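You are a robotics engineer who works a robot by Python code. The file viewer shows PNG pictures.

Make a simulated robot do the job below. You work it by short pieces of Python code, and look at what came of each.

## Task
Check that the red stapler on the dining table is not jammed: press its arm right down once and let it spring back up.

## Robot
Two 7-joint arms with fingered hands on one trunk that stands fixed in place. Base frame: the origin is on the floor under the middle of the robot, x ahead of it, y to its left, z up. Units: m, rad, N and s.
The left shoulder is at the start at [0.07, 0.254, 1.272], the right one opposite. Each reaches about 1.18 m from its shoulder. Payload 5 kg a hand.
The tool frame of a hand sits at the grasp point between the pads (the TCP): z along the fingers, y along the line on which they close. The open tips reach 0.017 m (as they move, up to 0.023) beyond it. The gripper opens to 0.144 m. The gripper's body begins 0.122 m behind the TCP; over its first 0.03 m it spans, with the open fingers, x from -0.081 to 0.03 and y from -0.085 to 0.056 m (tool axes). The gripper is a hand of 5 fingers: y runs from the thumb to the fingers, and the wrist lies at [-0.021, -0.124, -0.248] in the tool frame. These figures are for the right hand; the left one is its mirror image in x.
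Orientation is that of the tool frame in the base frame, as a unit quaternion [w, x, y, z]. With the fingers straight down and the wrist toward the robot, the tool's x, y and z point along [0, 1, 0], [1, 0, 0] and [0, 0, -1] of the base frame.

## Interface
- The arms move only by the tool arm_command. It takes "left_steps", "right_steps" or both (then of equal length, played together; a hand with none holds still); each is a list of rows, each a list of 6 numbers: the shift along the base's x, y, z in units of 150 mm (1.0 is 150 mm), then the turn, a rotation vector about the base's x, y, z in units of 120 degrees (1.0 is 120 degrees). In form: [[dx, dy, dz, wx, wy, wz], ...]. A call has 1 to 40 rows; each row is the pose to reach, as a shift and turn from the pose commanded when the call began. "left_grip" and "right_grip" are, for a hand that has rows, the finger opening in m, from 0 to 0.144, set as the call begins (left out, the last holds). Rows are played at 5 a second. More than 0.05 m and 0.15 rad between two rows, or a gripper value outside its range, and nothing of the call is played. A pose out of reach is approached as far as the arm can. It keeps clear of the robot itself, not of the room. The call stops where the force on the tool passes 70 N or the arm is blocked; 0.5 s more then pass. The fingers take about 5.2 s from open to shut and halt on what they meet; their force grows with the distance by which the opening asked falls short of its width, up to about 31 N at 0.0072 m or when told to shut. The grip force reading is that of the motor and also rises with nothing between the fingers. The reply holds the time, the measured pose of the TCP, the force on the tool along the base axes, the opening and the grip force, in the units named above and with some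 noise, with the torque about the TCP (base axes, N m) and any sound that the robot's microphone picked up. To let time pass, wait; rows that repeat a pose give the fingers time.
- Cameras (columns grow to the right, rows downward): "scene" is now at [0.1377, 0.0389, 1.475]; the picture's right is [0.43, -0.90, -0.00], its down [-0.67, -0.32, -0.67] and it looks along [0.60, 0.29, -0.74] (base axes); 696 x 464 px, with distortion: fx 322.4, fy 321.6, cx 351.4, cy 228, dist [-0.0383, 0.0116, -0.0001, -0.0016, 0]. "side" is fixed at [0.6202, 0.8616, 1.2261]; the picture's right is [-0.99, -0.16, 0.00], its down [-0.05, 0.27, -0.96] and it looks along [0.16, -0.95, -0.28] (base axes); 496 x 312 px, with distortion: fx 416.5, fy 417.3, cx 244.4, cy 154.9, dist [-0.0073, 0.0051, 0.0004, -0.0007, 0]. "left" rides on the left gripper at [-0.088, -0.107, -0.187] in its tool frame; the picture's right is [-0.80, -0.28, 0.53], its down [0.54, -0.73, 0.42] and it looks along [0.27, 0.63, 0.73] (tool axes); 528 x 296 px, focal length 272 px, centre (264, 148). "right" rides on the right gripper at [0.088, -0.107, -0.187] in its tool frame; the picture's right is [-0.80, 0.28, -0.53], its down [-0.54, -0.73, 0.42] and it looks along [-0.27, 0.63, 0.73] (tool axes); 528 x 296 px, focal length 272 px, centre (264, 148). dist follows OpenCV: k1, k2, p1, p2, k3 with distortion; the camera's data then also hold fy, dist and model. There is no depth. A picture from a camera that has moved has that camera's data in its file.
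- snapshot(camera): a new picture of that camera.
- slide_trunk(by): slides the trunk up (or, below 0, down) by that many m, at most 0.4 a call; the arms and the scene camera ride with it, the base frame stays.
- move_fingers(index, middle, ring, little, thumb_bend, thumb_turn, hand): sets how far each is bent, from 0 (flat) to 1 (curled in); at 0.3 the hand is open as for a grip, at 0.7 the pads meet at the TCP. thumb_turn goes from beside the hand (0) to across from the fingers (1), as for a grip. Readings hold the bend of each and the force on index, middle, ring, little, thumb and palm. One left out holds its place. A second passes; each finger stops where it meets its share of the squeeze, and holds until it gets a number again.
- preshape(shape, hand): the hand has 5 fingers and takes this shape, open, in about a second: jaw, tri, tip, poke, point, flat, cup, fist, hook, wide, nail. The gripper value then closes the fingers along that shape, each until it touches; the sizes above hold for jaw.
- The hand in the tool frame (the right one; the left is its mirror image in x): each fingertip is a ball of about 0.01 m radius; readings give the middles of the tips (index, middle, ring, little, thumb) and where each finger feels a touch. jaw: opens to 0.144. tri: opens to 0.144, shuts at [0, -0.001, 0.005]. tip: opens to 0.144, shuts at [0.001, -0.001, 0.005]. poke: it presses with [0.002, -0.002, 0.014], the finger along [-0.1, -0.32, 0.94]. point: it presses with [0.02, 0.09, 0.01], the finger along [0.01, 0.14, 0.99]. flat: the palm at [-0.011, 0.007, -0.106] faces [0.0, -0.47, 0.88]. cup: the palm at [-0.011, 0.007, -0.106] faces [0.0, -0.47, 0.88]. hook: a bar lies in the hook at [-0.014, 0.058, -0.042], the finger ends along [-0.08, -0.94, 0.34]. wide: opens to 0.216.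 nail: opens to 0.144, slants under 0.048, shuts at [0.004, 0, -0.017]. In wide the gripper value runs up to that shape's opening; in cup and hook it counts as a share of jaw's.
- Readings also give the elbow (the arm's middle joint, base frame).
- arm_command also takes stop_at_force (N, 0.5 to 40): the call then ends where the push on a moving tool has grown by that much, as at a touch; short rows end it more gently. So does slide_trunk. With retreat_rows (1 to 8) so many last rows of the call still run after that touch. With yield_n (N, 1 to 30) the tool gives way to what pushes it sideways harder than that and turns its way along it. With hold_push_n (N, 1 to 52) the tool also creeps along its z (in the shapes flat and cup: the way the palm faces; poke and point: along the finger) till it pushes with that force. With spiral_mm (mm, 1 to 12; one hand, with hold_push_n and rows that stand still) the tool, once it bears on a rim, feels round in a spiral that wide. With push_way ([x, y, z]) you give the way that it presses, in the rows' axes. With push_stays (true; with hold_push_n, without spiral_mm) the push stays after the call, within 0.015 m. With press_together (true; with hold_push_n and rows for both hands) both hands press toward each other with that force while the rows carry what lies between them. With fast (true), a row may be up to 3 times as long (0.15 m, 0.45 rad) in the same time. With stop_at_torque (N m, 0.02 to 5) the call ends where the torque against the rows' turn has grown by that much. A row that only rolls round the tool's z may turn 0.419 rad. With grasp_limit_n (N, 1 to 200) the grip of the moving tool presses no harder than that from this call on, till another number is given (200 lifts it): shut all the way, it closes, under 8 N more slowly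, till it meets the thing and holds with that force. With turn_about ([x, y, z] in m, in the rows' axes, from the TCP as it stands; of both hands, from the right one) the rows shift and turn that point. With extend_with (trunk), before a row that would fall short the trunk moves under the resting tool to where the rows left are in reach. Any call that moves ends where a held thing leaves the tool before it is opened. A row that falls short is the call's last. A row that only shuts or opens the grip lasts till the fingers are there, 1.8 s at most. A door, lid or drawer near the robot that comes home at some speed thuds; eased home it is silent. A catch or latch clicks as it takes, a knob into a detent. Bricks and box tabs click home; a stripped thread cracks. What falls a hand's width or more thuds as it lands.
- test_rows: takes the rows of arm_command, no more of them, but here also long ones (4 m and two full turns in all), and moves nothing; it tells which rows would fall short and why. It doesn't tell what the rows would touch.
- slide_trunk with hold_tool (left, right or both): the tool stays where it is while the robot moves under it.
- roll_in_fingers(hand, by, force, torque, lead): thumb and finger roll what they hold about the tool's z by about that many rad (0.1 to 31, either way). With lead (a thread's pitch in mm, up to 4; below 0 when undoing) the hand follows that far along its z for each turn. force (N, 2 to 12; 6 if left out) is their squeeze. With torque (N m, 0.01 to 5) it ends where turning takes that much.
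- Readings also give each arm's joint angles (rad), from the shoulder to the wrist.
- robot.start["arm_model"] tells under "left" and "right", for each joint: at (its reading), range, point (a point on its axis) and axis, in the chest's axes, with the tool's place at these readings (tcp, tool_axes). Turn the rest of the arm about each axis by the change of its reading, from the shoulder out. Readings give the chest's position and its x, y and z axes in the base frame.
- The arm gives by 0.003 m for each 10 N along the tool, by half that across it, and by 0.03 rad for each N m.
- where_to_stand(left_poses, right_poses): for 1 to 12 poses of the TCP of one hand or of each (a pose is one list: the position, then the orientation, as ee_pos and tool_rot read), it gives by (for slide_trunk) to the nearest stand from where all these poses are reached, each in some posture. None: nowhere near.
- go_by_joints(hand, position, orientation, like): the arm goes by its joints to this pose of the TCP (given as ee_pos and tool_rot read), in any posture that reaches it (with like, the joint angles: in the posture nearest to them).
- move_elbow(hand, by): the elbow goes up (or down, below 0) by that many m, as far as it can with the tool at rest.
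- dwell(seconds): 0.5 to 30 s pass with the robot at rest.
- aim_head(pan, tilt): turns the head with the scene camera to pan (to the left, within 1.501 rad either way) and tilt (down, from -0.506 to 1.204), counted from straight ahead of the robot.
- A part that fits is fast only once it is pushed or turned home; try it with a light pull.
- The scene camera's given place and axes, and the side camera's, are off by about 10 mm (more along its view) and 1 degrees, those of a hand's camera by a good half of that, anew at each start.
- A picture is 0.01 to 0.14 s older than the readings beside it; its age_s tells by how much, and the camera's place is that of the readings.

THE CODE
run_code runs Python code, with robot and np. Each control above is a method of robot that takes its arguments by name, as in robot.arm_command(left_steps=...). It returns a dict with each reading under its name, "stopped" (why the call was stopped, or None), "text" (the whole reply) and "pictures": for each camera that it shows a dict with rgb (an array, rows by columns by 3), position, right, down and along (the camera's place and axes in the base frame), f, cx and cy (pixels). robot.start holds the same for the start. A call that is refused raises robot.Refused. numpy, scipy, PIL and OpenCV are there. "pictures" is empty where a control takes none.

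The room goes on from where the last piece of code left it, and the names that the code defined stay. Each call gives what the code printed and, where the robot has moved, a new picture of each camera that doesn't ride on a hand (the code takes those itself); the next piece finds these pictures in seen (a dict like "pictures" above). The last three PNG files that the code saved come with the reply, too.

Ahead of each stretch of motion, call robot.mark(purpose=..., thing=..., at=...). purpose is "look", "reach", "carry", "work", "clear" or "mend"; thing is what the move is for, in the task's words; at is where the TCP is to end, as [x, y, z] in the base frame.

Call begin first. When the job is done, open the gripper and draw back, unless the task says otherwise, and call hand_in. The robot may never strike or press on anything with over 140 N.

Request:
begin()

```text
The code runs in /workdir/runs/start0.
time: 0.0
left_ee_pos: [0.5843, 0.4055, 1.0196]
left_tool_rot: [-0.001, 0.707, 0.707, -0.001]
left_ft_force: [0.2, 0.1, 0.1]
left_moment: [0.01, 0.03, 0.02]
left_gripper_width: 0.1436
left_finger_force: 0.2
left_shape: jaw
left_bend: [0.3, 0.3, 0.3, 0.3, 0.3, 0.97]
left_finger forces: [0.1, 0.0, 0.0, 0.0, 0.0, 0.0]
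left_fingertips: [[-0.0087, 0.0815, 0.0052], [0.0158, 0.083, 0.0061], [0.0395, 0.0828, -0.0001], [0.0616, 0.0798, -0.0262], [0.0, -0.0827, 0.0033]]
left_joint angles: [0.25, 0.922, 0.073, 2.332, 0.874, -1.714, 0.55]
left_elbow: [0.1711, 0.6279, 1.0078]
right_ee_pos: [0.7866, -0.2725, 1.0852]
right_tool_rot: [-0.001, 0.707, 0.707, 0.0]
right_ft_force: [-0.1, 0.4, 0.4]
right_moment: [-0.03, 0.0, 0.03]
right_gripper_width: 0.1434
right_finger_force: 0.1
right_shape: jaw
right_bend: [0.3, 0.3, 0.3, 0.3, 0.3, 0.97]
right_finger forces: [0.1, 0.0, 0.0, 0.1, 0.1, 0.0]
right_fingertips: [[0.0084, 0.0815, 0.0046], [-0.0165, 0.0822, 0.0056], [-0.0389, 0.0836, -0.0001], [-0.0609, 0.0805, -0.0254], [0.0004, -0.0829, 0.0036]]
right_joint angles: [1.297, 0.892, -1.065, 1.869, -2.159, 1.478, -2.283]
right_elbow: [0.3796, -0.5992, 1.2014]
trunk travel left (down, up): [-0.37, 0.57]
chest position: [0.0067, 0.0006, 1.2717]
chest axes: [[1.0, 0.0002, -0.0049], [-0.0002, 1.0, -0.0004], [0.0049, 0.0004, 1.0]]
head pan, tilt: [0.443, 0.834]
at 0 s; pictures: scene, side
```

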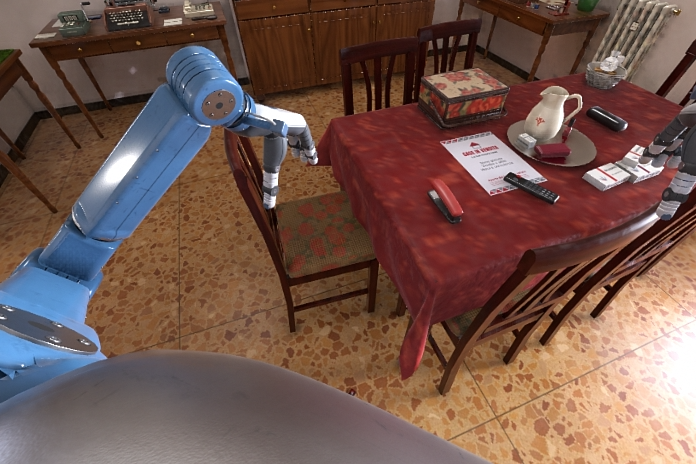

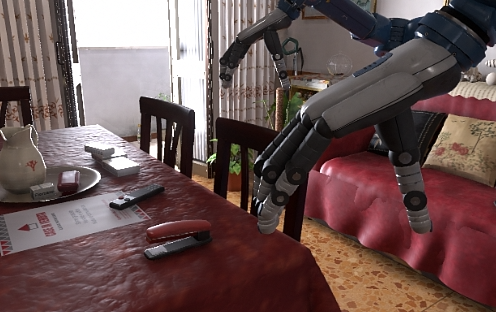

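```python
from PIL import Image
import cv2
print(robot.start.keys())
P=robot.start['pictures']
for k,v in P.items():
    print(k,{a:b for a,b in v.items() if a!='rgb'})
def crop(p,box,s,name):
    im=Image.fromarray(np.asarray(p['rgb']).astype(np.uint8)).crop(box)
    im=im.resize((im.width*s,im.height*s),Image.BICUBIC); im.save(name)
crop(P['scene'],(410,165,490,235),12,'a.png')
crop(P['side'],(130,205,230,275),10,'b.png')
L=robot.snapshot(camera='left')['pictures']['left']
print({a:b for a,b in L.items() if a!='rgb'})
crop(L,(0,0,528,296),2,'c.png')
print(robot.start['arm_model'])
```

```text
dict_keys(['stopped', 'text', 'time', 'left_ee_pos', 'left_tool_rot', 'left_ft_force', 'left_moment', 'left_gripper_width', 'left_finger_force', 'left_shape', 'left_bend', 'left_finger forces', 'left_fingertips', 'left_joint angles', 'left_elbow', 'right_ee_pos', 'right_tool_rot', 'right_ft_force', 'right_moment', 'right_gripper_width', 'right_finger_force', 'right_shape', 'right_bend', 'right_finger forces', 'right_fingertips', 'right_joint angles', 'right_elbow', 'trunk travel left (down, up)', 'chest position', 'chest axes', 'head pan, tilt', 'pictures', 'arm_model'])
scene {'position': array([0.1377, 0.0389, 1.475 ]), 'right': array([ 0.4293, -0.9032, -0.0017]), 'down': array([-0.6728, -0.3185, -0.6678]), 'along': array([ 0.6026,  0.2878, -0.7444]), 'f': 322.4, 'cx': 351.4, 'cy': 228.0, 'fy': 321.6, 'dist': array([-0.0383,  0.0116, -0.0001, -0.0016,  0.    ]), 'model': 'radial', 'age_s': 0.014}
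right {'position': array([ 0.6813, -0.1834,  1.2729]), 'right': array([ 0.2856, -0.7954,  0.5347]), 'down': array([-0.7258, -0.5438, -0.4211]), 'along': array([ 0.6258, -0.2678, -0.7326]), 'f': 271.6, 'cx': 264.0, 'cy': 148.0, 'age_s': 0.043}
left {'position': array([0.4762, 0.318 , 1.2059]), 'right': array([-0.283 , -0.7968, -0.5338]), 'down': array([-0.7259,  0.5417, -0.4239]), 'along': array([ 0.6268,  0.2675, -0.7317]), 'f': 271.6, 'cx': 264.0, 'cy': 148.0, 'age_s': 0.016}
side {'position': array([0.6202, 0.8616, 1.2261]), 'right': array([-0.9866, -0.1629,  0.    ]), 'down': array([-0.0454,  0.2749, -0.9604]), 'along': array([ 0.1565, -0.9476, -0.2787]), 'f': 416.5, 'cx': 244.4, 'cy': 154.9, 'fy': 417.3, 'dist': array([-0.0073,  0.0051,  0.0004, -0.0007,  0.    ]), 'model': 'radial', 'age_s': 0.035}
{'position': array([0.4762, 0.318 , 1.2059]), 'right': array([-0.283 , -0.7968, -0.5338]), 'down': array([-0.7259,  0.5417, -0.4239]), 'along': array([ 0.6268,  0.2675, -0.7317]), 'f': 271.6, 'cx': 264.0, 'cy': 148.0, 'age_s': 0.016}
{'left': {'at': [0.24941, 0.92084, 0.07365, 2.33211, 0.87511, -1.71391, 0.5496], 'range': [[-1.15192, 2.96706], [-0.40143, 2.56563], [-2.56563, 2.56563], [0.03491, 2.51327], [-2.86234, 2.86234], [-2.00713, 2.00713], [-3.00197, 3.00197]], 'point': [[0.0638, 0.1711, 0.0008], [0.0638, 0.2532, 0.0009], [0.0852, 0.365, -0.0813], [0.1685, 0.6274, -0.2623], [0.276, 0.5772, -0.1831], [0.4472, 0.4253, 0.001], [0.4807, 0.4253, -0.0427]], 'axis': [[0.0, -1.0, -0.0004], [0.9678, -0.0001, 0.2516], [-0.1523, -0.7963, 0.5854], [0.271, -0.6032, -0.7501], [-0.5829, 0.5172, -0.6266], [-0.4143, -0.8526, -0.3184], [-0.6087, -0.0006, 0.7934]], 'slides': [False, False, False, False, False, False, False], 'tcp': [0.5737, 0.4042, -0.2462], 'tool_axes': [[-0.0002, 1.0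, 0.0006], [1.0, 0.0002, 0.0086], [0.0086, 0.0006, -1.0]]}, 'right': {'at': [1.29748, 0.89169, -1.065, 1.86872, -2.15827, 1.47847, -2.28289], 'range': [[-1.15192, 2.96706], [-0.40143, 2.56563], [-2.56563, 2.56563], [0.03491, 2.51327], [-2.86234, 2.86234], [-2.00713, 2.00713], [-3.00197, 3.00197]], 'point': [[0.0638, -0.1722, 0.0007], [0.0638, -0.2543, 0.0006], [0.1488, -0.3635, -0.0228], [0.3748, -0.5991, -0.0674], [0.4824, -0.5154, -0.0253], [0.6506, -0.2941, 0.0696], [0.6841, -0.2941, 0.0259]], 'axis': [[0.0, -1.0, -0.0004], [-0.2652, 0.0004, -0.9642], [0.6056, -0.7781, -0.1669], [-0.1315, -0.3047, 0.9433], [0.5726, 0.7535, 0.3232], [-0.6007, 0.6538, -0.4601], [0.6084, 0.0005, -0.7936]], 'slides': [False, False, False, False, False, False, False], 'tcp': [0.777, -0.2726, -0.1776], 'tool_axes': [[0.0001, 1.0, 0.0007], [1.0, -0.0001, 0.0083], [0.0083, 0.0007, -1.0]]}}
at 0 s; pictures: a.png, b.png, c.png
```

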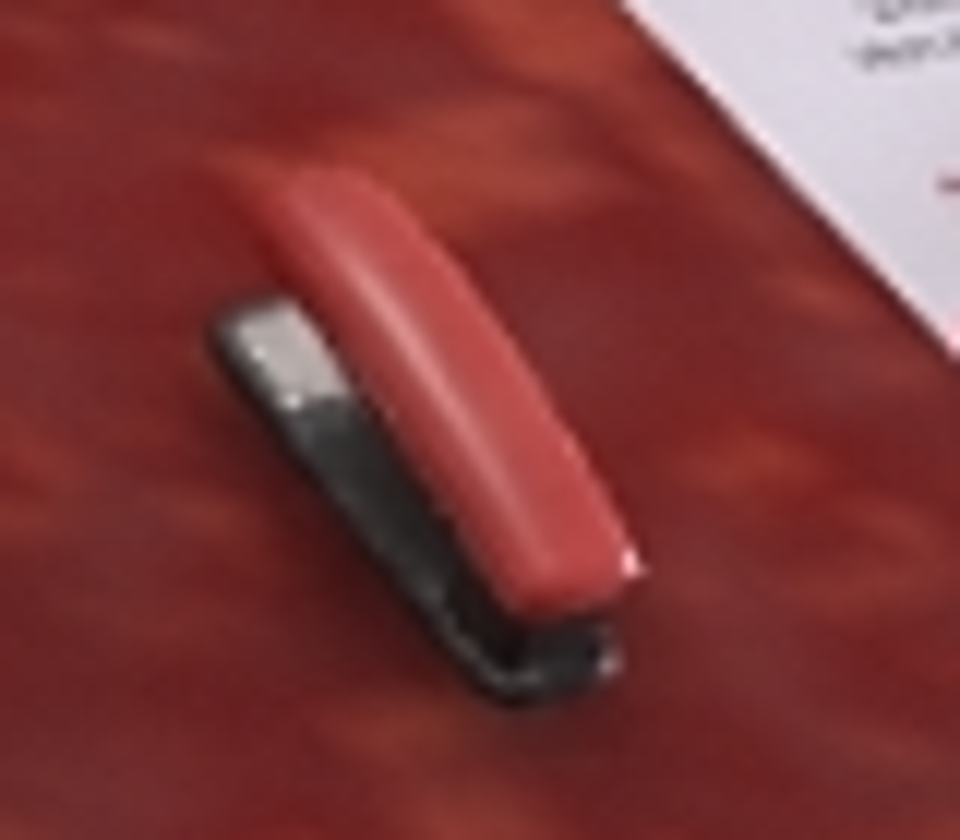

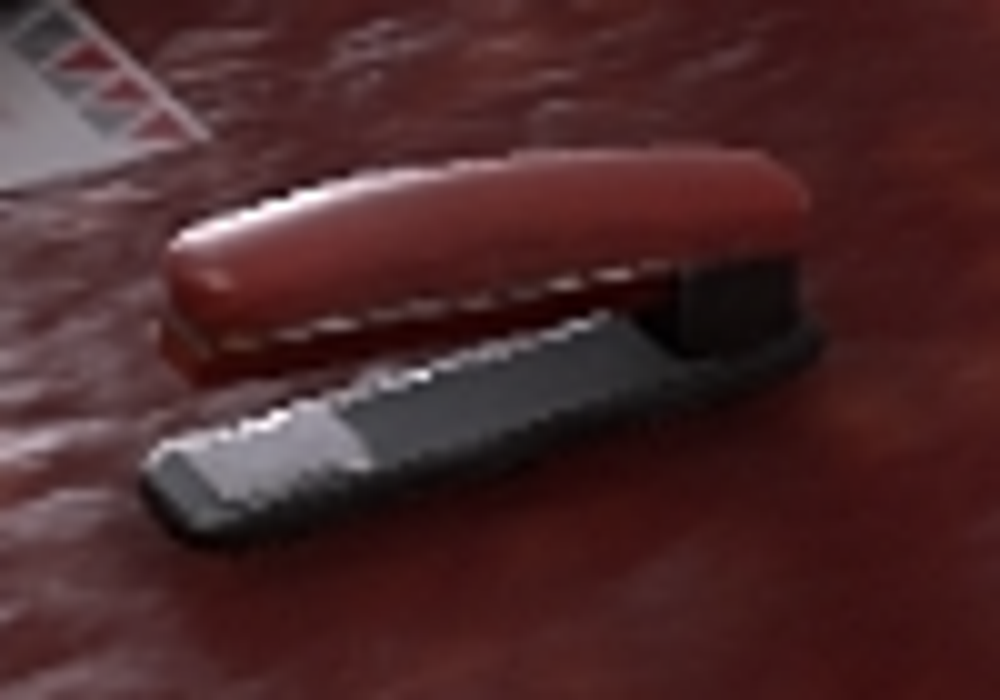

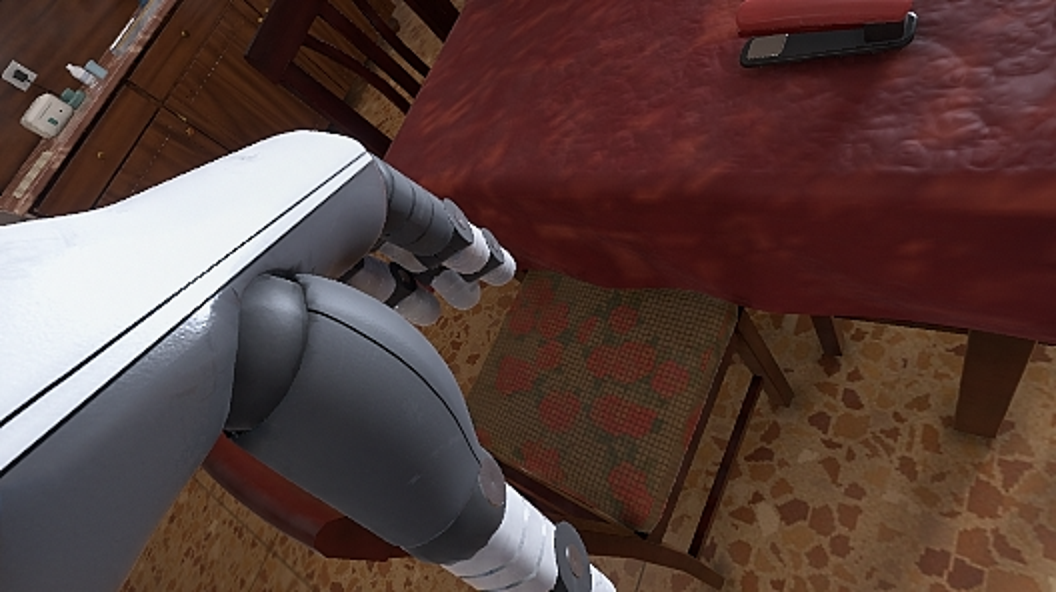

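```python
crop(L,(360,0,470,45),10,'a.png')
crop(P['right'],(0,0,528,296),2,'b.png')
crop(P['scene'],(300,40,696,400),3,'c.png')
def ray(p,u,v):
    K=np.array([[p['f'],0,p['cx']],[0,p.get('fy',p['f']),p['cy']],[0,0,1.]])
    d=p.get('dist',np.zeros(5))
    x,y=cv2.undistortPoints(np.array([[[u,v]]],float),K,np.array(d,float))[0,0]
    r=x*np.array(p['right'])+y*np.array(p['down'])+np.array(p['along'])
    return np.array(p['position']),r/np.linalg.norm(r)
def proj(p,X):
    X=np.atleast_2d(X)-p['position']
    c=np.stack([X@p['right'],X@p['down'],X@p['along']],1)
    K=np.array([[p['f'],0,p['cx']],[0,p.get('fy',p['f']),p['cy']],[0,0,1.]])
    return cv2.projectPoints(c,np.zeros(3),np.zeros(3),K,np.array(p.get('dist',np.zeros(5)),float))[0][:,0]
def tri(rs):
    A=np.zeros((3,3));b=np.zeros(3)
    for o,d in rs:
        M=np.eye(3)-np.outer(d,d);A+=M;b+=M@o
    X=np.linalg.solve(A,b)
    return X,[round(float(np.linalg.norm(np.cross(X-o,d))),4) for o,d in rs]
def onz(r,z):
    o,d=r;return o+d*(z-o[2])/d[2]
sc=lambda x,y:ray(P['scene'],410+x/12-.5,165+y/12-.5)
sd=lambda x,y:ray(P['side'],130+x/10-.5,205+y/10-.5)
lf=lambda x,y:ray(L,x/2-.5,y/2-.5)
print('anvil',tri([sc(292,352),sd(275,452),lf(767,46)]),tri([sc(292,352),sd(275,452)]),tri([sc(292,352),lf(767,46)]),tri([sd(275,452),lf(767,46)]))
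print('nose top',tri([sc(325,185),sd(200,250)]))
print('rear top',tri([sc(570,570),sd(775,175)]))
```

```text
anvil (array([0.92399701, 0.13403758, 0.79796713]), [0.0052, 0.0031, 0.0074]) (array([0.92449394, 0.12912693, 0.79881755]), [0.0005, 0.0005]) (array([0.9470101 , 0.13199025, 0.77689603]), [0.0025, 0.0025]) (array([0.91676833, 0.14370369, 0.80472367]), [0.0025, 0.0025])
nose top (array([0.9361979 , 0.13253865, 0.84512575]), [0.0003, 0.0003])
rear top (array([0.83994775, 0.04485869, 0.82973168]), [0.002, 0.002])
at 0 s; pictures: a.png, b.png, c.png
```

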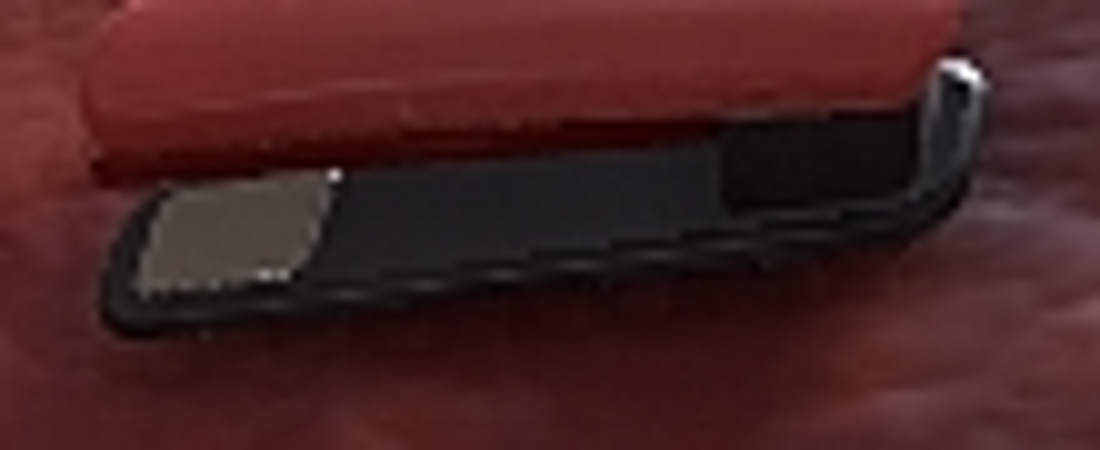

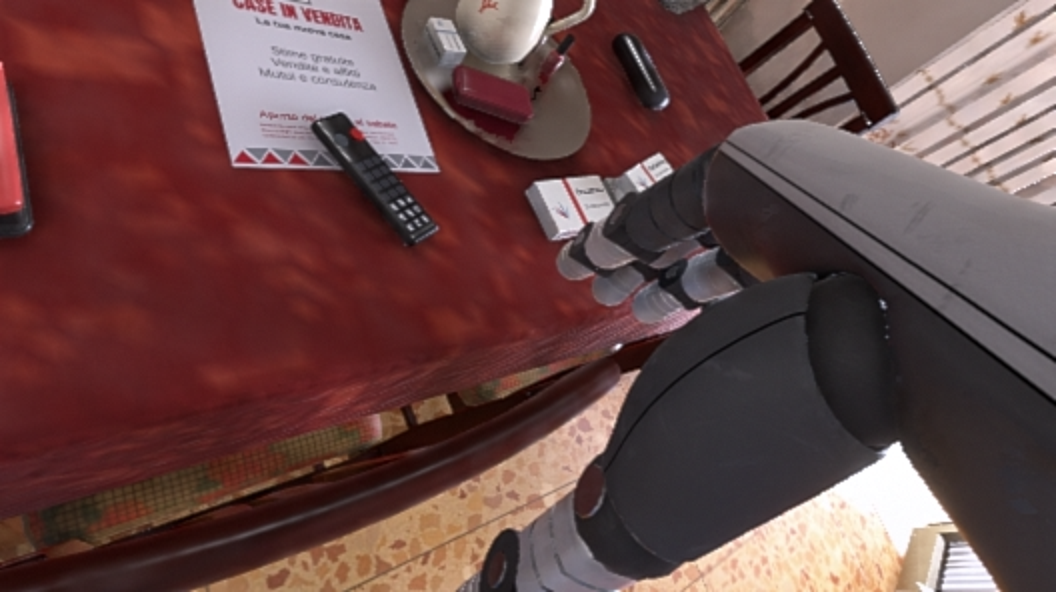

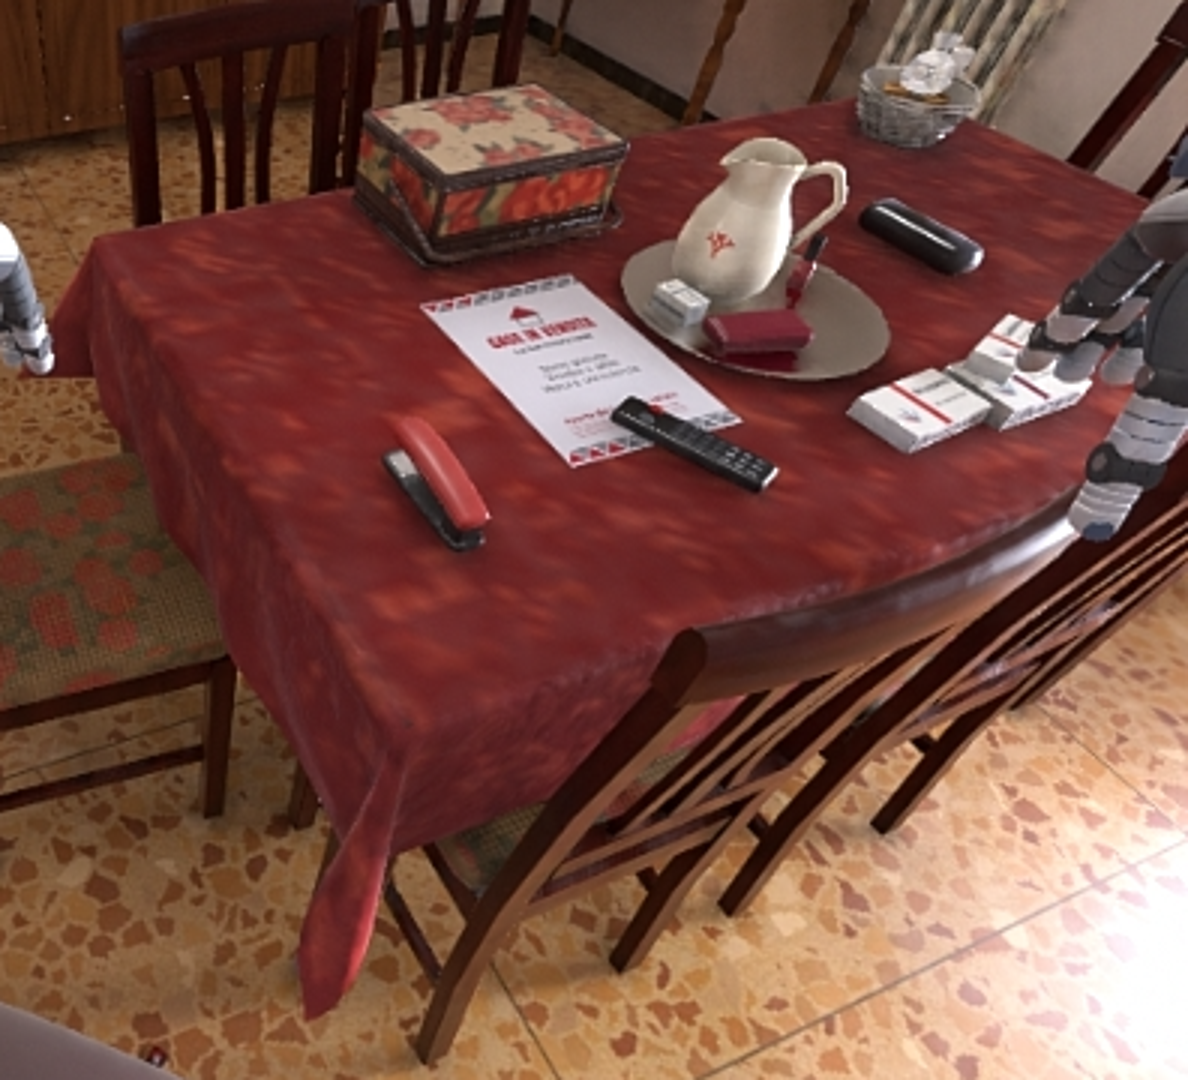

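```python
from PIL import ImageDraw
def avg(cam,n=4):
    ps=[robot.snapshot(camera=cam)['pictures'][cam] for _ in range(n)]
    p=dict(ps[-1]);p['rgb']=np.mean([np.asarray(q['rgb'],float) for q in ps],0);return p
A={c:avg(c) for c in ['scene','side','left','right']}
from scipy.spatial.transform import Rotation as Rot
def Rq(q): return Rot.from_quat([q[1],q[2],q[3],q[0]])
def tips(r,h): return np.array(r[h+'_ee_pos'])+Rq(r[h+'_tool_rot']).apply(np.array(r[h+'_fingertips']))
S=robot.start
TL,TR=tips(S,'left'),tips(S,'right')
def tile(p,c,half=20,s=8,pts=None,rad=0.01,gam=0.75):
    x0,y0=int(c[0])-half,int(c[1])-half
    im=Image.fromarray((255*(np.clip(np.asarray(p['rgb'],float),0,255)/255)**gam).astype(np.uint8)).crop((x0,y0,x0+2*half,y0+2*half)).resize((2*half*s,2*half*s),Image.BICUBIC)
    d=ImageDraw.Draw(im)
    if pts is not None:
        for X in pts:
            u,v=proj(p,X)[0];r=rad*p['f']/((X-p['position'])@p['along'])*s
            x,y=(u+.5-x0)*s,(v+.5-y0)*s
            d.ellipse((x-r,y-r,x+r,y+r),outline=(0,255,0))
    d.text((2,2),f'{x0},{y0} x{s}',fill=(255,255,0))
    return im
def sheet(ims,n,name):
    w,h=ims[0].size
    o=Image.new('RGB',(w*n,h*((len(ims)+n-1)//n)))
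    for i,m in enumerate(ims):o.paste(m,((i%n)*w,(i//n)*h))
    o.save(name)
T=np.vstack([TL,TR])
sheet([tile(A[c],proj(A[c],X)[0],pts=(TL if h=='l' else TR)) for c,X,h in [('scene',TL[0],'l'),('scene',TL[4],'l'),('scene',TR[0],'r'),('scene',TR[4],'r'),('side',TL[3],'l'),('side',TL[4],'l'),('side',TR[0],'r'),('side',TR[4],'r'),('left',TL[0],'l'),('left',TL[2],'l'),('right',TR[0],'r'),('right',TR[2],'r')]],4,'a.png')
sheet([tile(A[c],q) for c,q in [('scene',(440,141)),('scene',(490,131)),('scene',(490,195)),('scene',(547,180)),('side',(150,218)),('side',(10,250)),('side',(120,195)),('side',(160,188)),('right',(116,83)),('right',(219,86)),('right',(178,67)),('scene',(518,176))]],4,'b.png')
```

```text
at 0 s; pictures: a.png, b.png
```

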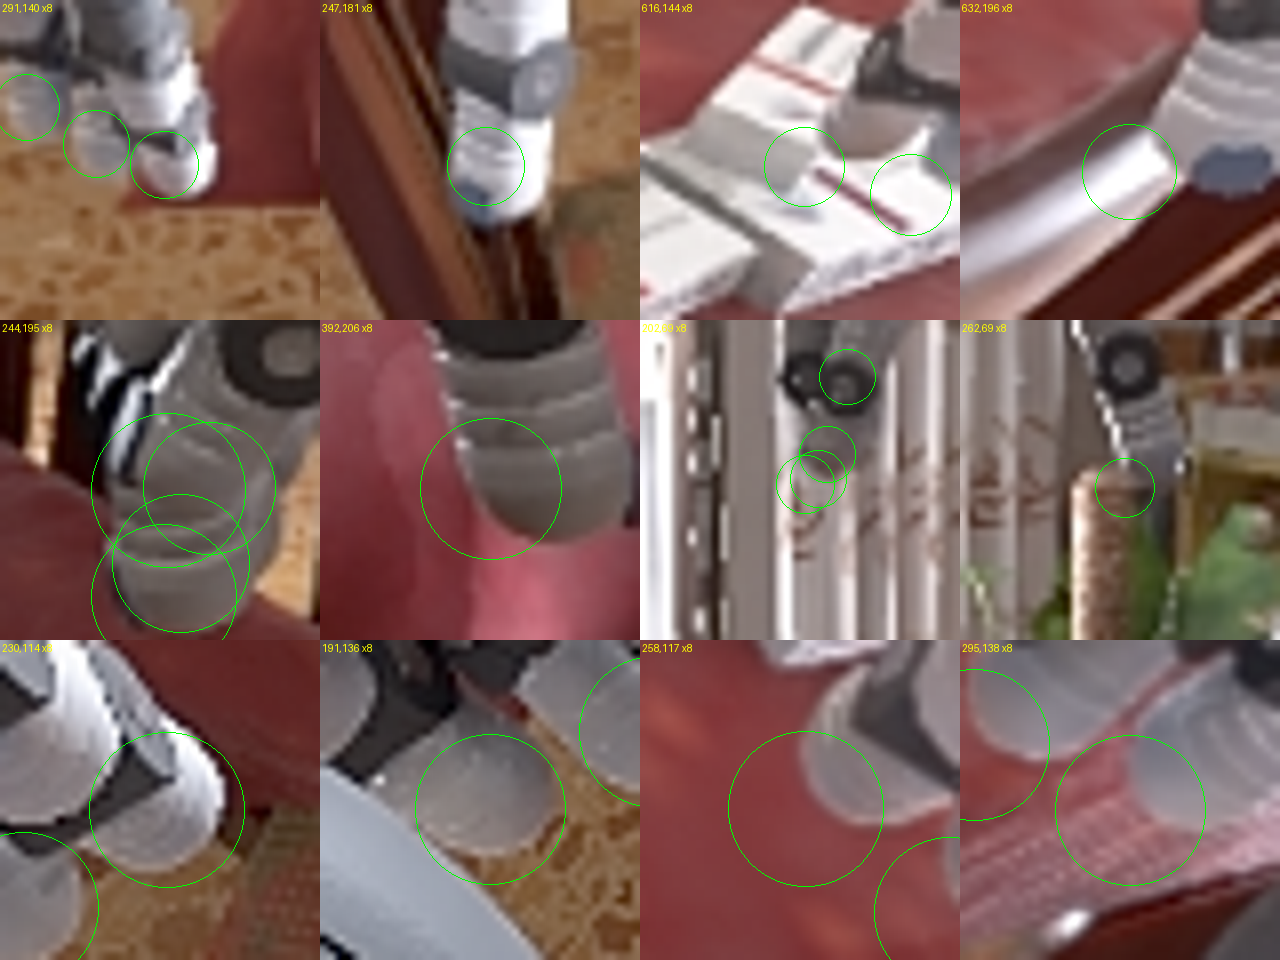

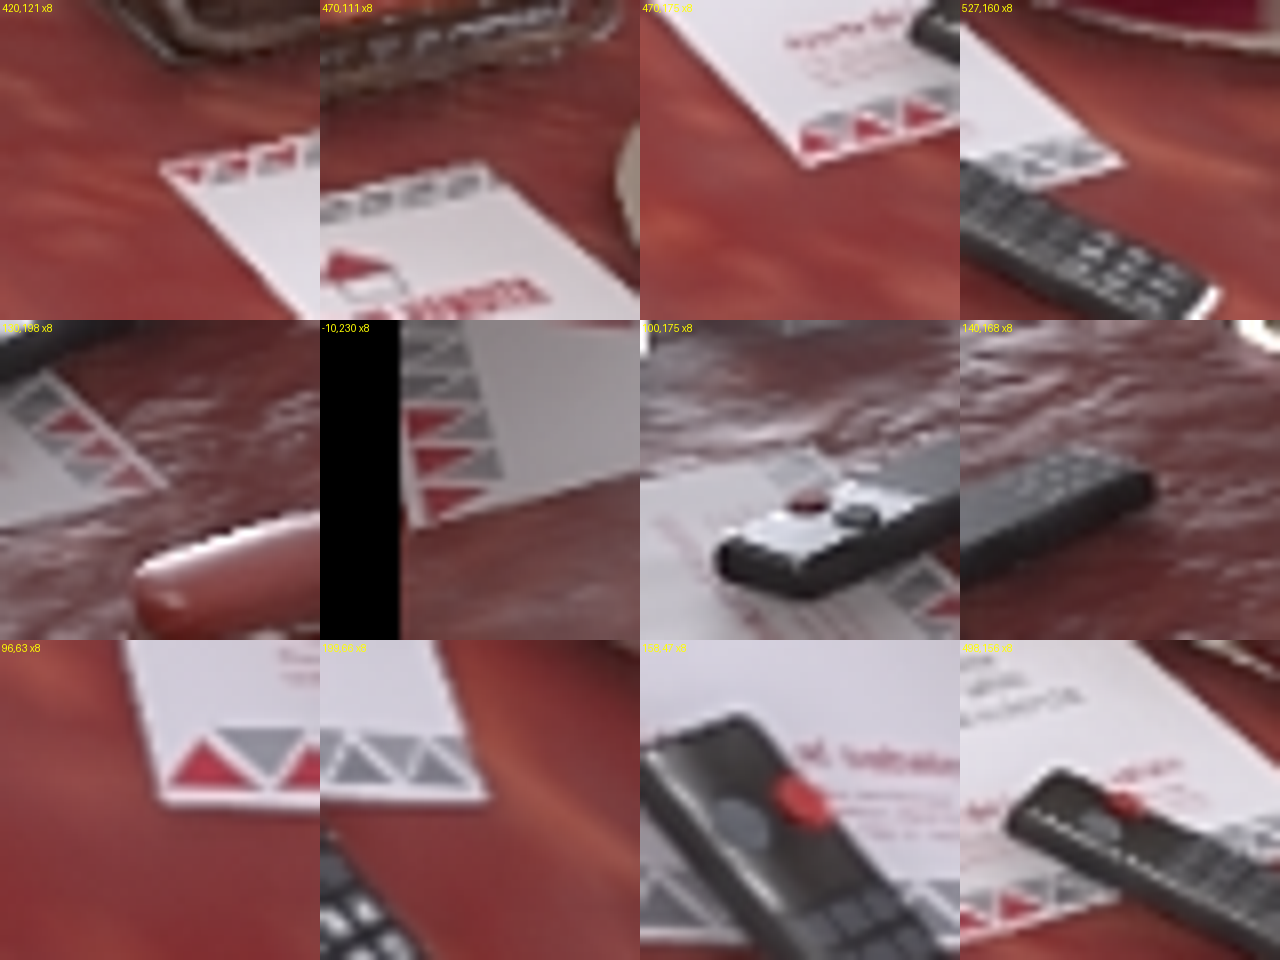

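```python
from scipy.optimize import least_squares
def px(x0,y0,X,Y,s=8,w=320): return np.array([x0+(X%w)/s-.5,y0+(Y%w)/s-.5])
known=[('scene',TL[0],px(291,140,183,166),1),('scene',TL[1],px(291,140,110,148),1),('scene',TL[4],px(247,181,497,175),1.5),
('scene',TR[0],px(616,144,866,118),1.2),('scene',TR[4],px(632,196,1212,140),2),
('side',TL[1],px(244,195,180,568),2),('side',TL[4],px(392,206,548,468),1.5),('side',TR[1],px(202,69,828,478),1.5),('side',TR[4],px(262,69,1155,482),2),
('left',TL[0],px(230,114,155,800),1),('left',TL[2],px(191,136,485,787),1),
('right',TR[0],px(258,117,872,757),1),('right',TR[2],px(295,138,1198,762),1)]
ps=lambda x,y:np.array([410+x/12-.5,165+y/12-.5]);pd=lambda x,y:np.array([130+x/10-.5,205+y/10-.5]);pl=lambda x,y:np.array([360+x/10-.5,y/10-.5])
lm={'pTL':[('scene',px(420,121,158,165)),('side',px(-10,230,410,532))],
'pBL':[('scene',px(470,175,805,169)),('side',px(130,198,172,489)),('right',px(96,63,161,806))],
'pBR':[('scene',px(527,160,1130,164)),('side',px(100,175,812,447)),('right',px(199,66,491,801))],
'pTR':[('scene',px(470,111,482,161))],
'btn':[('scene',px(498,156,1124,802)),('side',px(100,175,808,499)),('right',px(158,47,803,799))],
'btn2':[('scene',px(498,156,1101,826)),('side',px(100,175,856,513)),('right',px(158,47,742,826))],
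'anvFL':[('scene',ps(236,325)),('side',pd(226,500)),('left',pl(135,295))],
'anvRL':[('scene',ps(290,407)),('side',pd(372,466)),('left',pl(298,277))],
'anvRR':[('side',pd(322,405)),('left',pl(337,172))]}
cams=['scene','side','left','right'];names=list(lm)
def corr(p,x):
    q=dict(p);R=Rot.from_rotvec(x[3:6]);q['position']=p['position']+x[:3]
    for k in['right','down','along']:q[k]=R.apply(p[k])
    return q
def res(x):
    C={c:corr(A[c],x[6*i:6*i+6]) for i,c in enumerate(cams)};r=[]
    for i,c in enumerate(cams):
        k=1 if i<2 else .6
        r+=list(x[6*i:6*i+3]/(.008*k))+list(x[6*i+3:6*i+6]/(.013*k))
    for c,X,u,s in known:r+=list((proj(C[c],X)[0]-u)/s)
    for j,n in enumerate(names):
        X=x[25+3*j:28+3*j]
        for c,u in lm[n]:r+=list((proj(C[c],X)[0]-u)/.5)
        if n[0]=='p':r.append((X[2]-x[24])/.0005)
    return np.array(r)
x0=np.r_[np.zeros(24),.785,np.concatenate([onz(ray(A[lm[n][0][0]],*lm[n][0][1]),.79) for n in names])]
so=least_squares(res,x0,x_scale=.01);x=so.x
np.set_printoptions(precision=4,suppress=True)
sig=np.sqrt(np.diag(np.linalg.inv(so.jac.T@so.jac)))
print(so.cost,x[:24].reshape(4,6),x[24],sig[24])
Xs={n:x[25+3*j:28+3*j] for j,n in enumerate(names)}
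for j,n in enumerate(names):print(n,Xs[n],sig[25+3*j:28+3*j])
print(np.linalg.norm(Xs['pTL']-Xs['pBL']),np.linalg.norm(Xs['pBR']-Xs['pBL']))
C={c:corr(A[c],x[6*i:6*i+6]) for i,c in enumerate(cams)}
print('nose',tri([ray(C['scene'],*ps(325,185)),ray(C['side'],*pd(200,250))]))
print('rear',tri([ray(C['scene'],*ps(570,570)),ray(C['side'],*pd(775,175))]))
print('chair near top',tri([ray(C['scene'],658,205),ray(C['side'],217,119)]))
for z in (.9,.95,1.0):print(z,onz(ray(C['scene'],530,251),z),onz(ray(C['scene'],228,132),z))
crop(A['scene'],(180,80,400,340),4,'a.png')
crop(A['side'],(130,205,230,275),10,'b.png')
```

```text
16.982905288697694 [[ 0.0014  0.0047 -0.0101  0.0134 -0.0019 -0.0056]
 [ 0.0024 -0.0052 -0.005   0.0007  0.0058  0.0054]
 [-0.0068 -0.0001  0.0028 -0.0098 -0.0047 -0.0009]
 [-0.0056  0.0026 -0.0033  0.0046  0.0151  0.0021]] 0.7867680010021345 0.003043059778871073
pTL [1.2324 0.199  0.7868] [0.0047 0.0025 0.0031]
pBL [ 1.0011 -0.0243  0.7866] [0.003 0.002 0.003]
pBR [ 1.1583 -0.1871  0.7869] [0.004  0.0025 0.0031]
pTR [1.3925 0.0368 0.7868] [0.0071 0.0035 0.0031]
btn [ 1.1109 -0.0908  0.8079] [0.0036 0.0021 0.0031]
btn2 [ 1.0909 -0.084   0.8073] [0.0035 0.0021 0.0031]
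anvFL [0.9271 0.1544 0.7959] [0.0026 0.0017 0.0025]
anvRL [0.9046 0.1329 0.7944] [0.0025 0.0017 0.0025]
anvRR [0.9219 0.1139 0.7958] [0.0028 0.0022 0.0028]
0.32148959575782315 0.2262676841083698
nose (array([0.9349, 0.1404, 0.8427]), [0.0009, 0.0009])
rear (array([0.8395, 0.0537, 0.8271]), [0.0004, 0.0004])
chair near top (array([ 0.9127, -0.368 ,  0.9638]), [0.0052, 0.0052])
0.9 [ 0.7037 -0.1243  0.9   ] [0.8237 0.8241 0.9   ]
0.95 [ 0.6537 -0.1094  0.95  ] [0.7631 0.755  0.95  ]
1.0 [ 0.6038 -0.0946  1.    ] [0.7025 0.686  1.    ]
at 0 s; pictures: a.png, b.png
```

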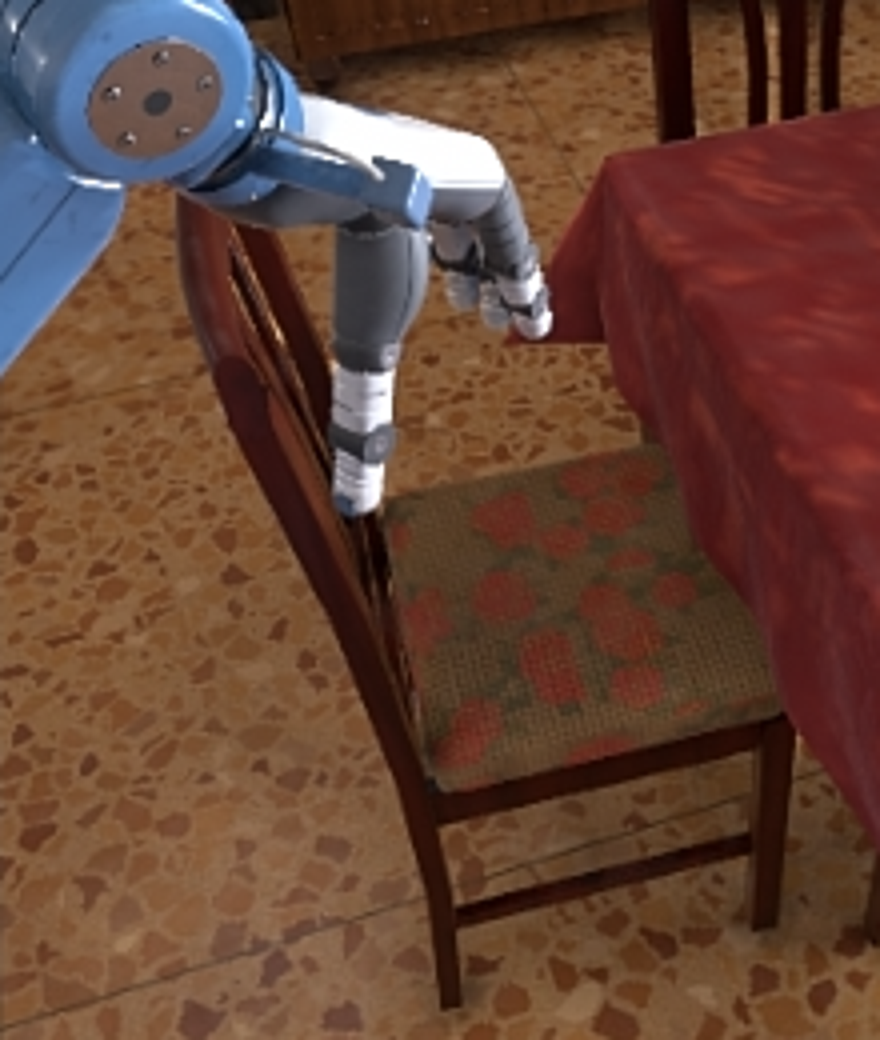

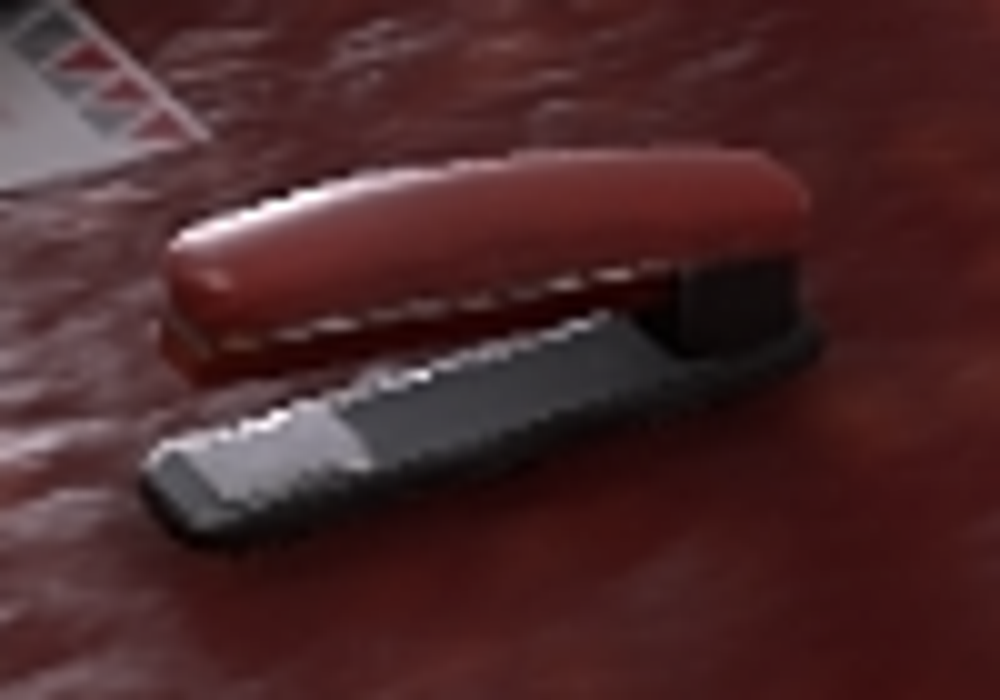

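```python
print('left chair',onz(ray(C['scene'],238,172),.96),onz(ray(C['left'],165,268),.96))
ax=np.array([np.cos(np.radians(43)),np.sin(np.radians(43)),0]);lat=np.array([-ax[1],ax[0],0])
anv=(Xs['anvFL']+Xs['anvRR'])/2
press=anv-0.007*ax;press[2]=0.848
R0=Rq(S['left_tool_rot']);p0=np.array(S['left_ee_pos'])
fd=np.array([.1,-.32,.94]);fd/=np.linalg.norm(fd);ptip=np.array([-.002,-.002,.014])
v=R0.apply(fd);a=np.cross(v,[0,0,-1]);Rt=Rot.from_rotvec(a/np.linalg.norm(a)*np.arccos(-v[2]))*R0
for yaw in (0,10,20,30,43):
    R=Rot.from_euler('z',yaw,degrees=True)*Rt
    cam=R.apply(np.array([-.088,-.107,-.187])-ptip)
    print(yaw,'cam',cam@ax,cam@lat,cam[2],'wrist',press+R.apply(np.array([.021,-.124,-.248])-ptip))
R1=Rot.from_euler('z',20,degrees=True)*Rt
hover=press+[0,0,.03]-R1.apply(ptip)
def path(p0,R0,p1,R1,n,c1=None,c2=None):
    rv=(R1*R0.inv()).as_rotvec();rows=[]
    c1=p0+(p1-p0)/3 if c1 is None else c1;c2=p0+2*(p1-p0)/3 if c2 is None else c2
    for i in range(1,n+1):
        t=i/n;s=t*t*(3-2*t)
        p=(1-s)**3*p0+3*(1-s)**2*s*c1+3*(1-s)*s*s*c2+s**3*p1
        rows.append([float(z) for z in np.r_[(p-p0)/.15,rv*s/np.radians(120)]])
    return rows
rows=path(p0,R0,hover,R1,18,c1=p0+(hover-p0)*[.4,.4,0],c2=hover+(p0-hover)*[.15,.15,0]+[0,0,.09])
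print(hover,np.linalg.norm(np.diff(np.array(rows)[:,:3],axis=0),axis=1).max()*.15)
last=list(rows[-1]);last[2]-=.065/.15
print(robot.test_rows(left_steps=rows+[last])['text'])
```

```text
left chair [0.6084 0.5898 0.96  ] [0.6102 0.5868 0.96  ]
0 cam -0.16669054768730135 0.06365532710729882 0.16426886693031742 wrist [0.7202 0.1765 1.0534]
10 cam -0.1752117752672803 0.033742749815593664 0.16426886693031734 wrist [0.7151 0.1412 1.0534]
20 cam -0.1784092817171993 0.002804916145396851 0.16426886693031742 wrist [0.7161 0.1055 1.0534]
30 cam -0.17618591242159376 -0.028218143482521687 0.16426886693031742 wrist [0.7233 0.0706 1.0534]
43 cam -0.16532257777245438 -0.06712812105295711 0.1642688669303174 wrist [0.7416 0.028  1.0534]
[0.9158 0.1317 0.8916] 0.041163484154405364
every row is in reach
left fingertips at the last pose, as now bent (base frame): [[0.99, 0.15, 0.85], [0.983, 0.174, 0.846], [0.975, 0.196, 0.85], [0.956, 0.215, 0.871], [0.842, 0.103, 0.798]]
at 0 s; pictures: scene, side
```

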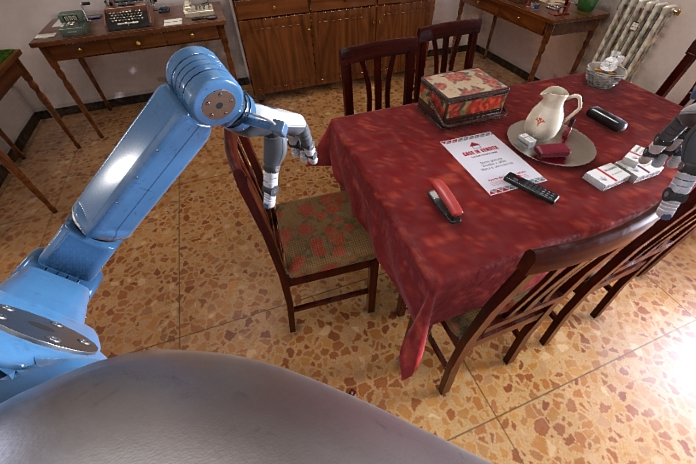

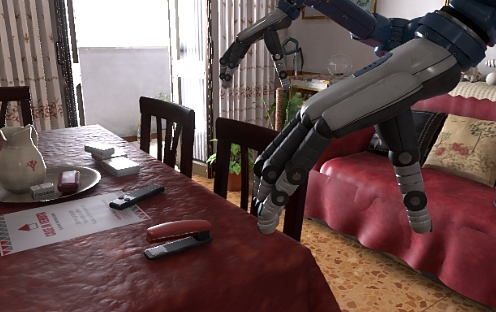

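```python
robot.mark(purpose='reach',thing='red stapler',at=[float(z) for z in hover])
r=robot.preshape(shape='poke',hand='left')
print(r['text'])
ft=R1.apply(np.array(r['left_fingertips'])-ptip)
print(np.c_[ft@ax,ft@lat,ft[:,2]])
```

```text
time: 1.6
left_ee_pos: [0.5843, 0.4054, 1.0198]
left_tool_rot: [-0.001, 0.707, 0.707, -0.001]
left_ft_force: [-0.5, 0.0, 0.8]
left_moment: [0.0, -0.06, 0.02]
left_gripper_width: 0.0004
left_finger_force: 0.0
left_shape: poke
left_bend: [0.67, 0.92, 0.92, 0.93, 1.0, 0.94]
left_finger forces: [0.1, 0.1, 0.0, 0.1, 0.0, 0.0]
left_fingertips: [[-0.0019, 0.0079, 0.0069], [0.0114, -0.0049, -0.0638], [0.036, -0.0099, -0.0712], [0.0538, -0.0121, -0.0819], [-0.015, -0.0011, -0.0526]]
left_joint angles: [0.251, 0.922, 0.073, 2.332, 0.874, -1.714, 0.55]
left_elbow: [0.1738, 0.6288, 1.0045]
right_ee_pos: [0.7866, -0.2726, 1.0853]
right_tool_rot: [-0.001, 0.707, 0.707, 0.0]
right_ft_force: [-0.6, 0.9, -0.7]
right_moment: [0.01, -0.01, 0.02]
right_gripper_width: 0.1434
right_finger_force: 0.0
right_shape: jaw
right_bend: [0.3, 0.3, 0.3, 0.3, 0.3, 0.97]
right_finger forces: [0.0, 0.0, 0.1, 0.0, 0.1, 0.1]
right_fingertips: [[0.0084, 0.0815, 0.0046], [-0.0165, 0.0822, 0.0056], [-0.0389, 0.0836, -0.0001], [-0.0609, 0.0805, -0.0254], [0.0004, -0.0829, 0.0036]]
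right_joint angles: [1.299, 0.89, -1.065, 1.868, -2.157, 1.478, -2.285]
right_elbow: [0.3776, -0.5968, 1.2009]
trunk travel left (down, up): [-0.37, 0.57]
chest position: [0.0065, 0.0006, 1.2717]
chest axes: [[1.0, 0.0, -0.0047], [0.0, 1.0, -0.0004], [0.0047, 0.0004, 1.0]]
head pan, tilt: [0.443, 0.834]
[[ 0.0069 -0.0019  0.0099]
 [-0.017   0.0301  0.071 ]
 [-0.0134  0.0559  0.0739]
 [-0.0109  0.0752  0.0815]
 [-0.0215  0.0023  0.0643]]
at 2 s; pictures: scene, side
```

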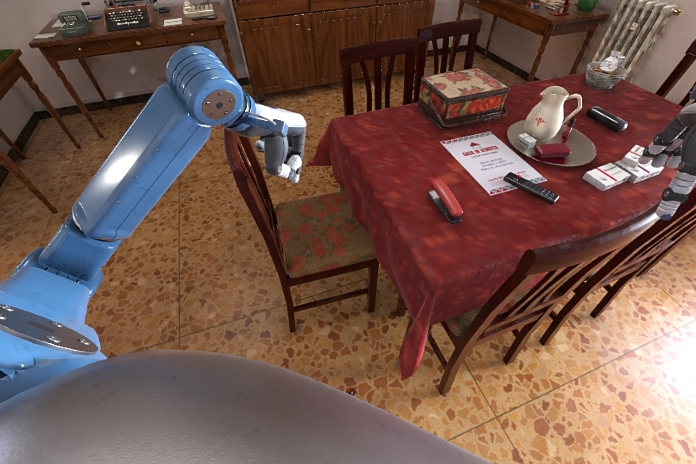

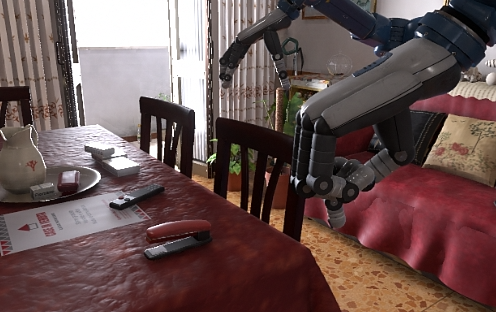

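```python
ball=np.array(r['left_fingertips'][0])
hover=press+[0,0,.04]-R1.apply(ball)
rows=path(p0,R0,hover,R1,18,c1=p0+(hover-p0)*[.4,.4,0],c2=hover+(p0-hover)*[.15,.15,0]+[0,0,.09])
robot.mark(purpose='reach',thing='red stapler',at=[float(z) for z in hover])
r=robot.arm_command(left_steps=rows)
def show(r):
    print('\n'.join(l for l in r['text'].split('\n') if not l.startswith(('right_','chest','head','trunk'))));print('stopped',r['stopped'],'tip',tips(r,'left')[0])
show(r);print(hover,press)
H={c:corr(avg(c),x[6*i:6*i+6]) for i,c in enumerate(cams[:3])}
tp=tips(r,'left')[0]
crop(H['left'],(0,0,528,296),2,'a.png')
sheet([tile(H[c],proj(H[c],press)[0],half=50,s=6,pts=[tp,press+[0,0,.01]]) for c in H],3,'b.png')
```

```text
time: 5.7
left_ee_pos: [0.9104, 0.1276, 0.8924]
left_tool_rot: [0.135, 0.567, 0.806, 0.106]
left_ft_force: [-0.9, 0.8, 0.1]
left_moment: [0.01, 0.01, -0.03]
left_gripper_width: 0.0004
left_finger_force: 0.0
left_shape: poke
left_bend: [0.71, 0.93, 0.95, 0.96, 1.0, 1.0]
left_finger forces: [0.0, 0.1, 0.1, 0.1, 0.0, 0.0]
left_fingertips: [[-0.0027, 0.0004, 0.0038], [0.0123, -0.0062, -0.0669], [0.0361, -0.0116, -0.078], [0.0534, -0.0135, -0.0873], [-0.0088, -0.0039, -0.0576]]
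left_joint angles: [0.695, 0.267, -0.668, 1.606, -0.134, -1.372, 1.012]
left_elbow: [0.3851, 0.3585, 0.9415]
left joints allow a turn about the tool's z of: [3.84, -2.618]
stopped None tip [0.9129 0.1253 0.8892]
[0.9095 0.1284 0.8918] [0.9194 0.1294 0.848 ]
at 6 s; pictures: scene, side, a.png, b.png
```

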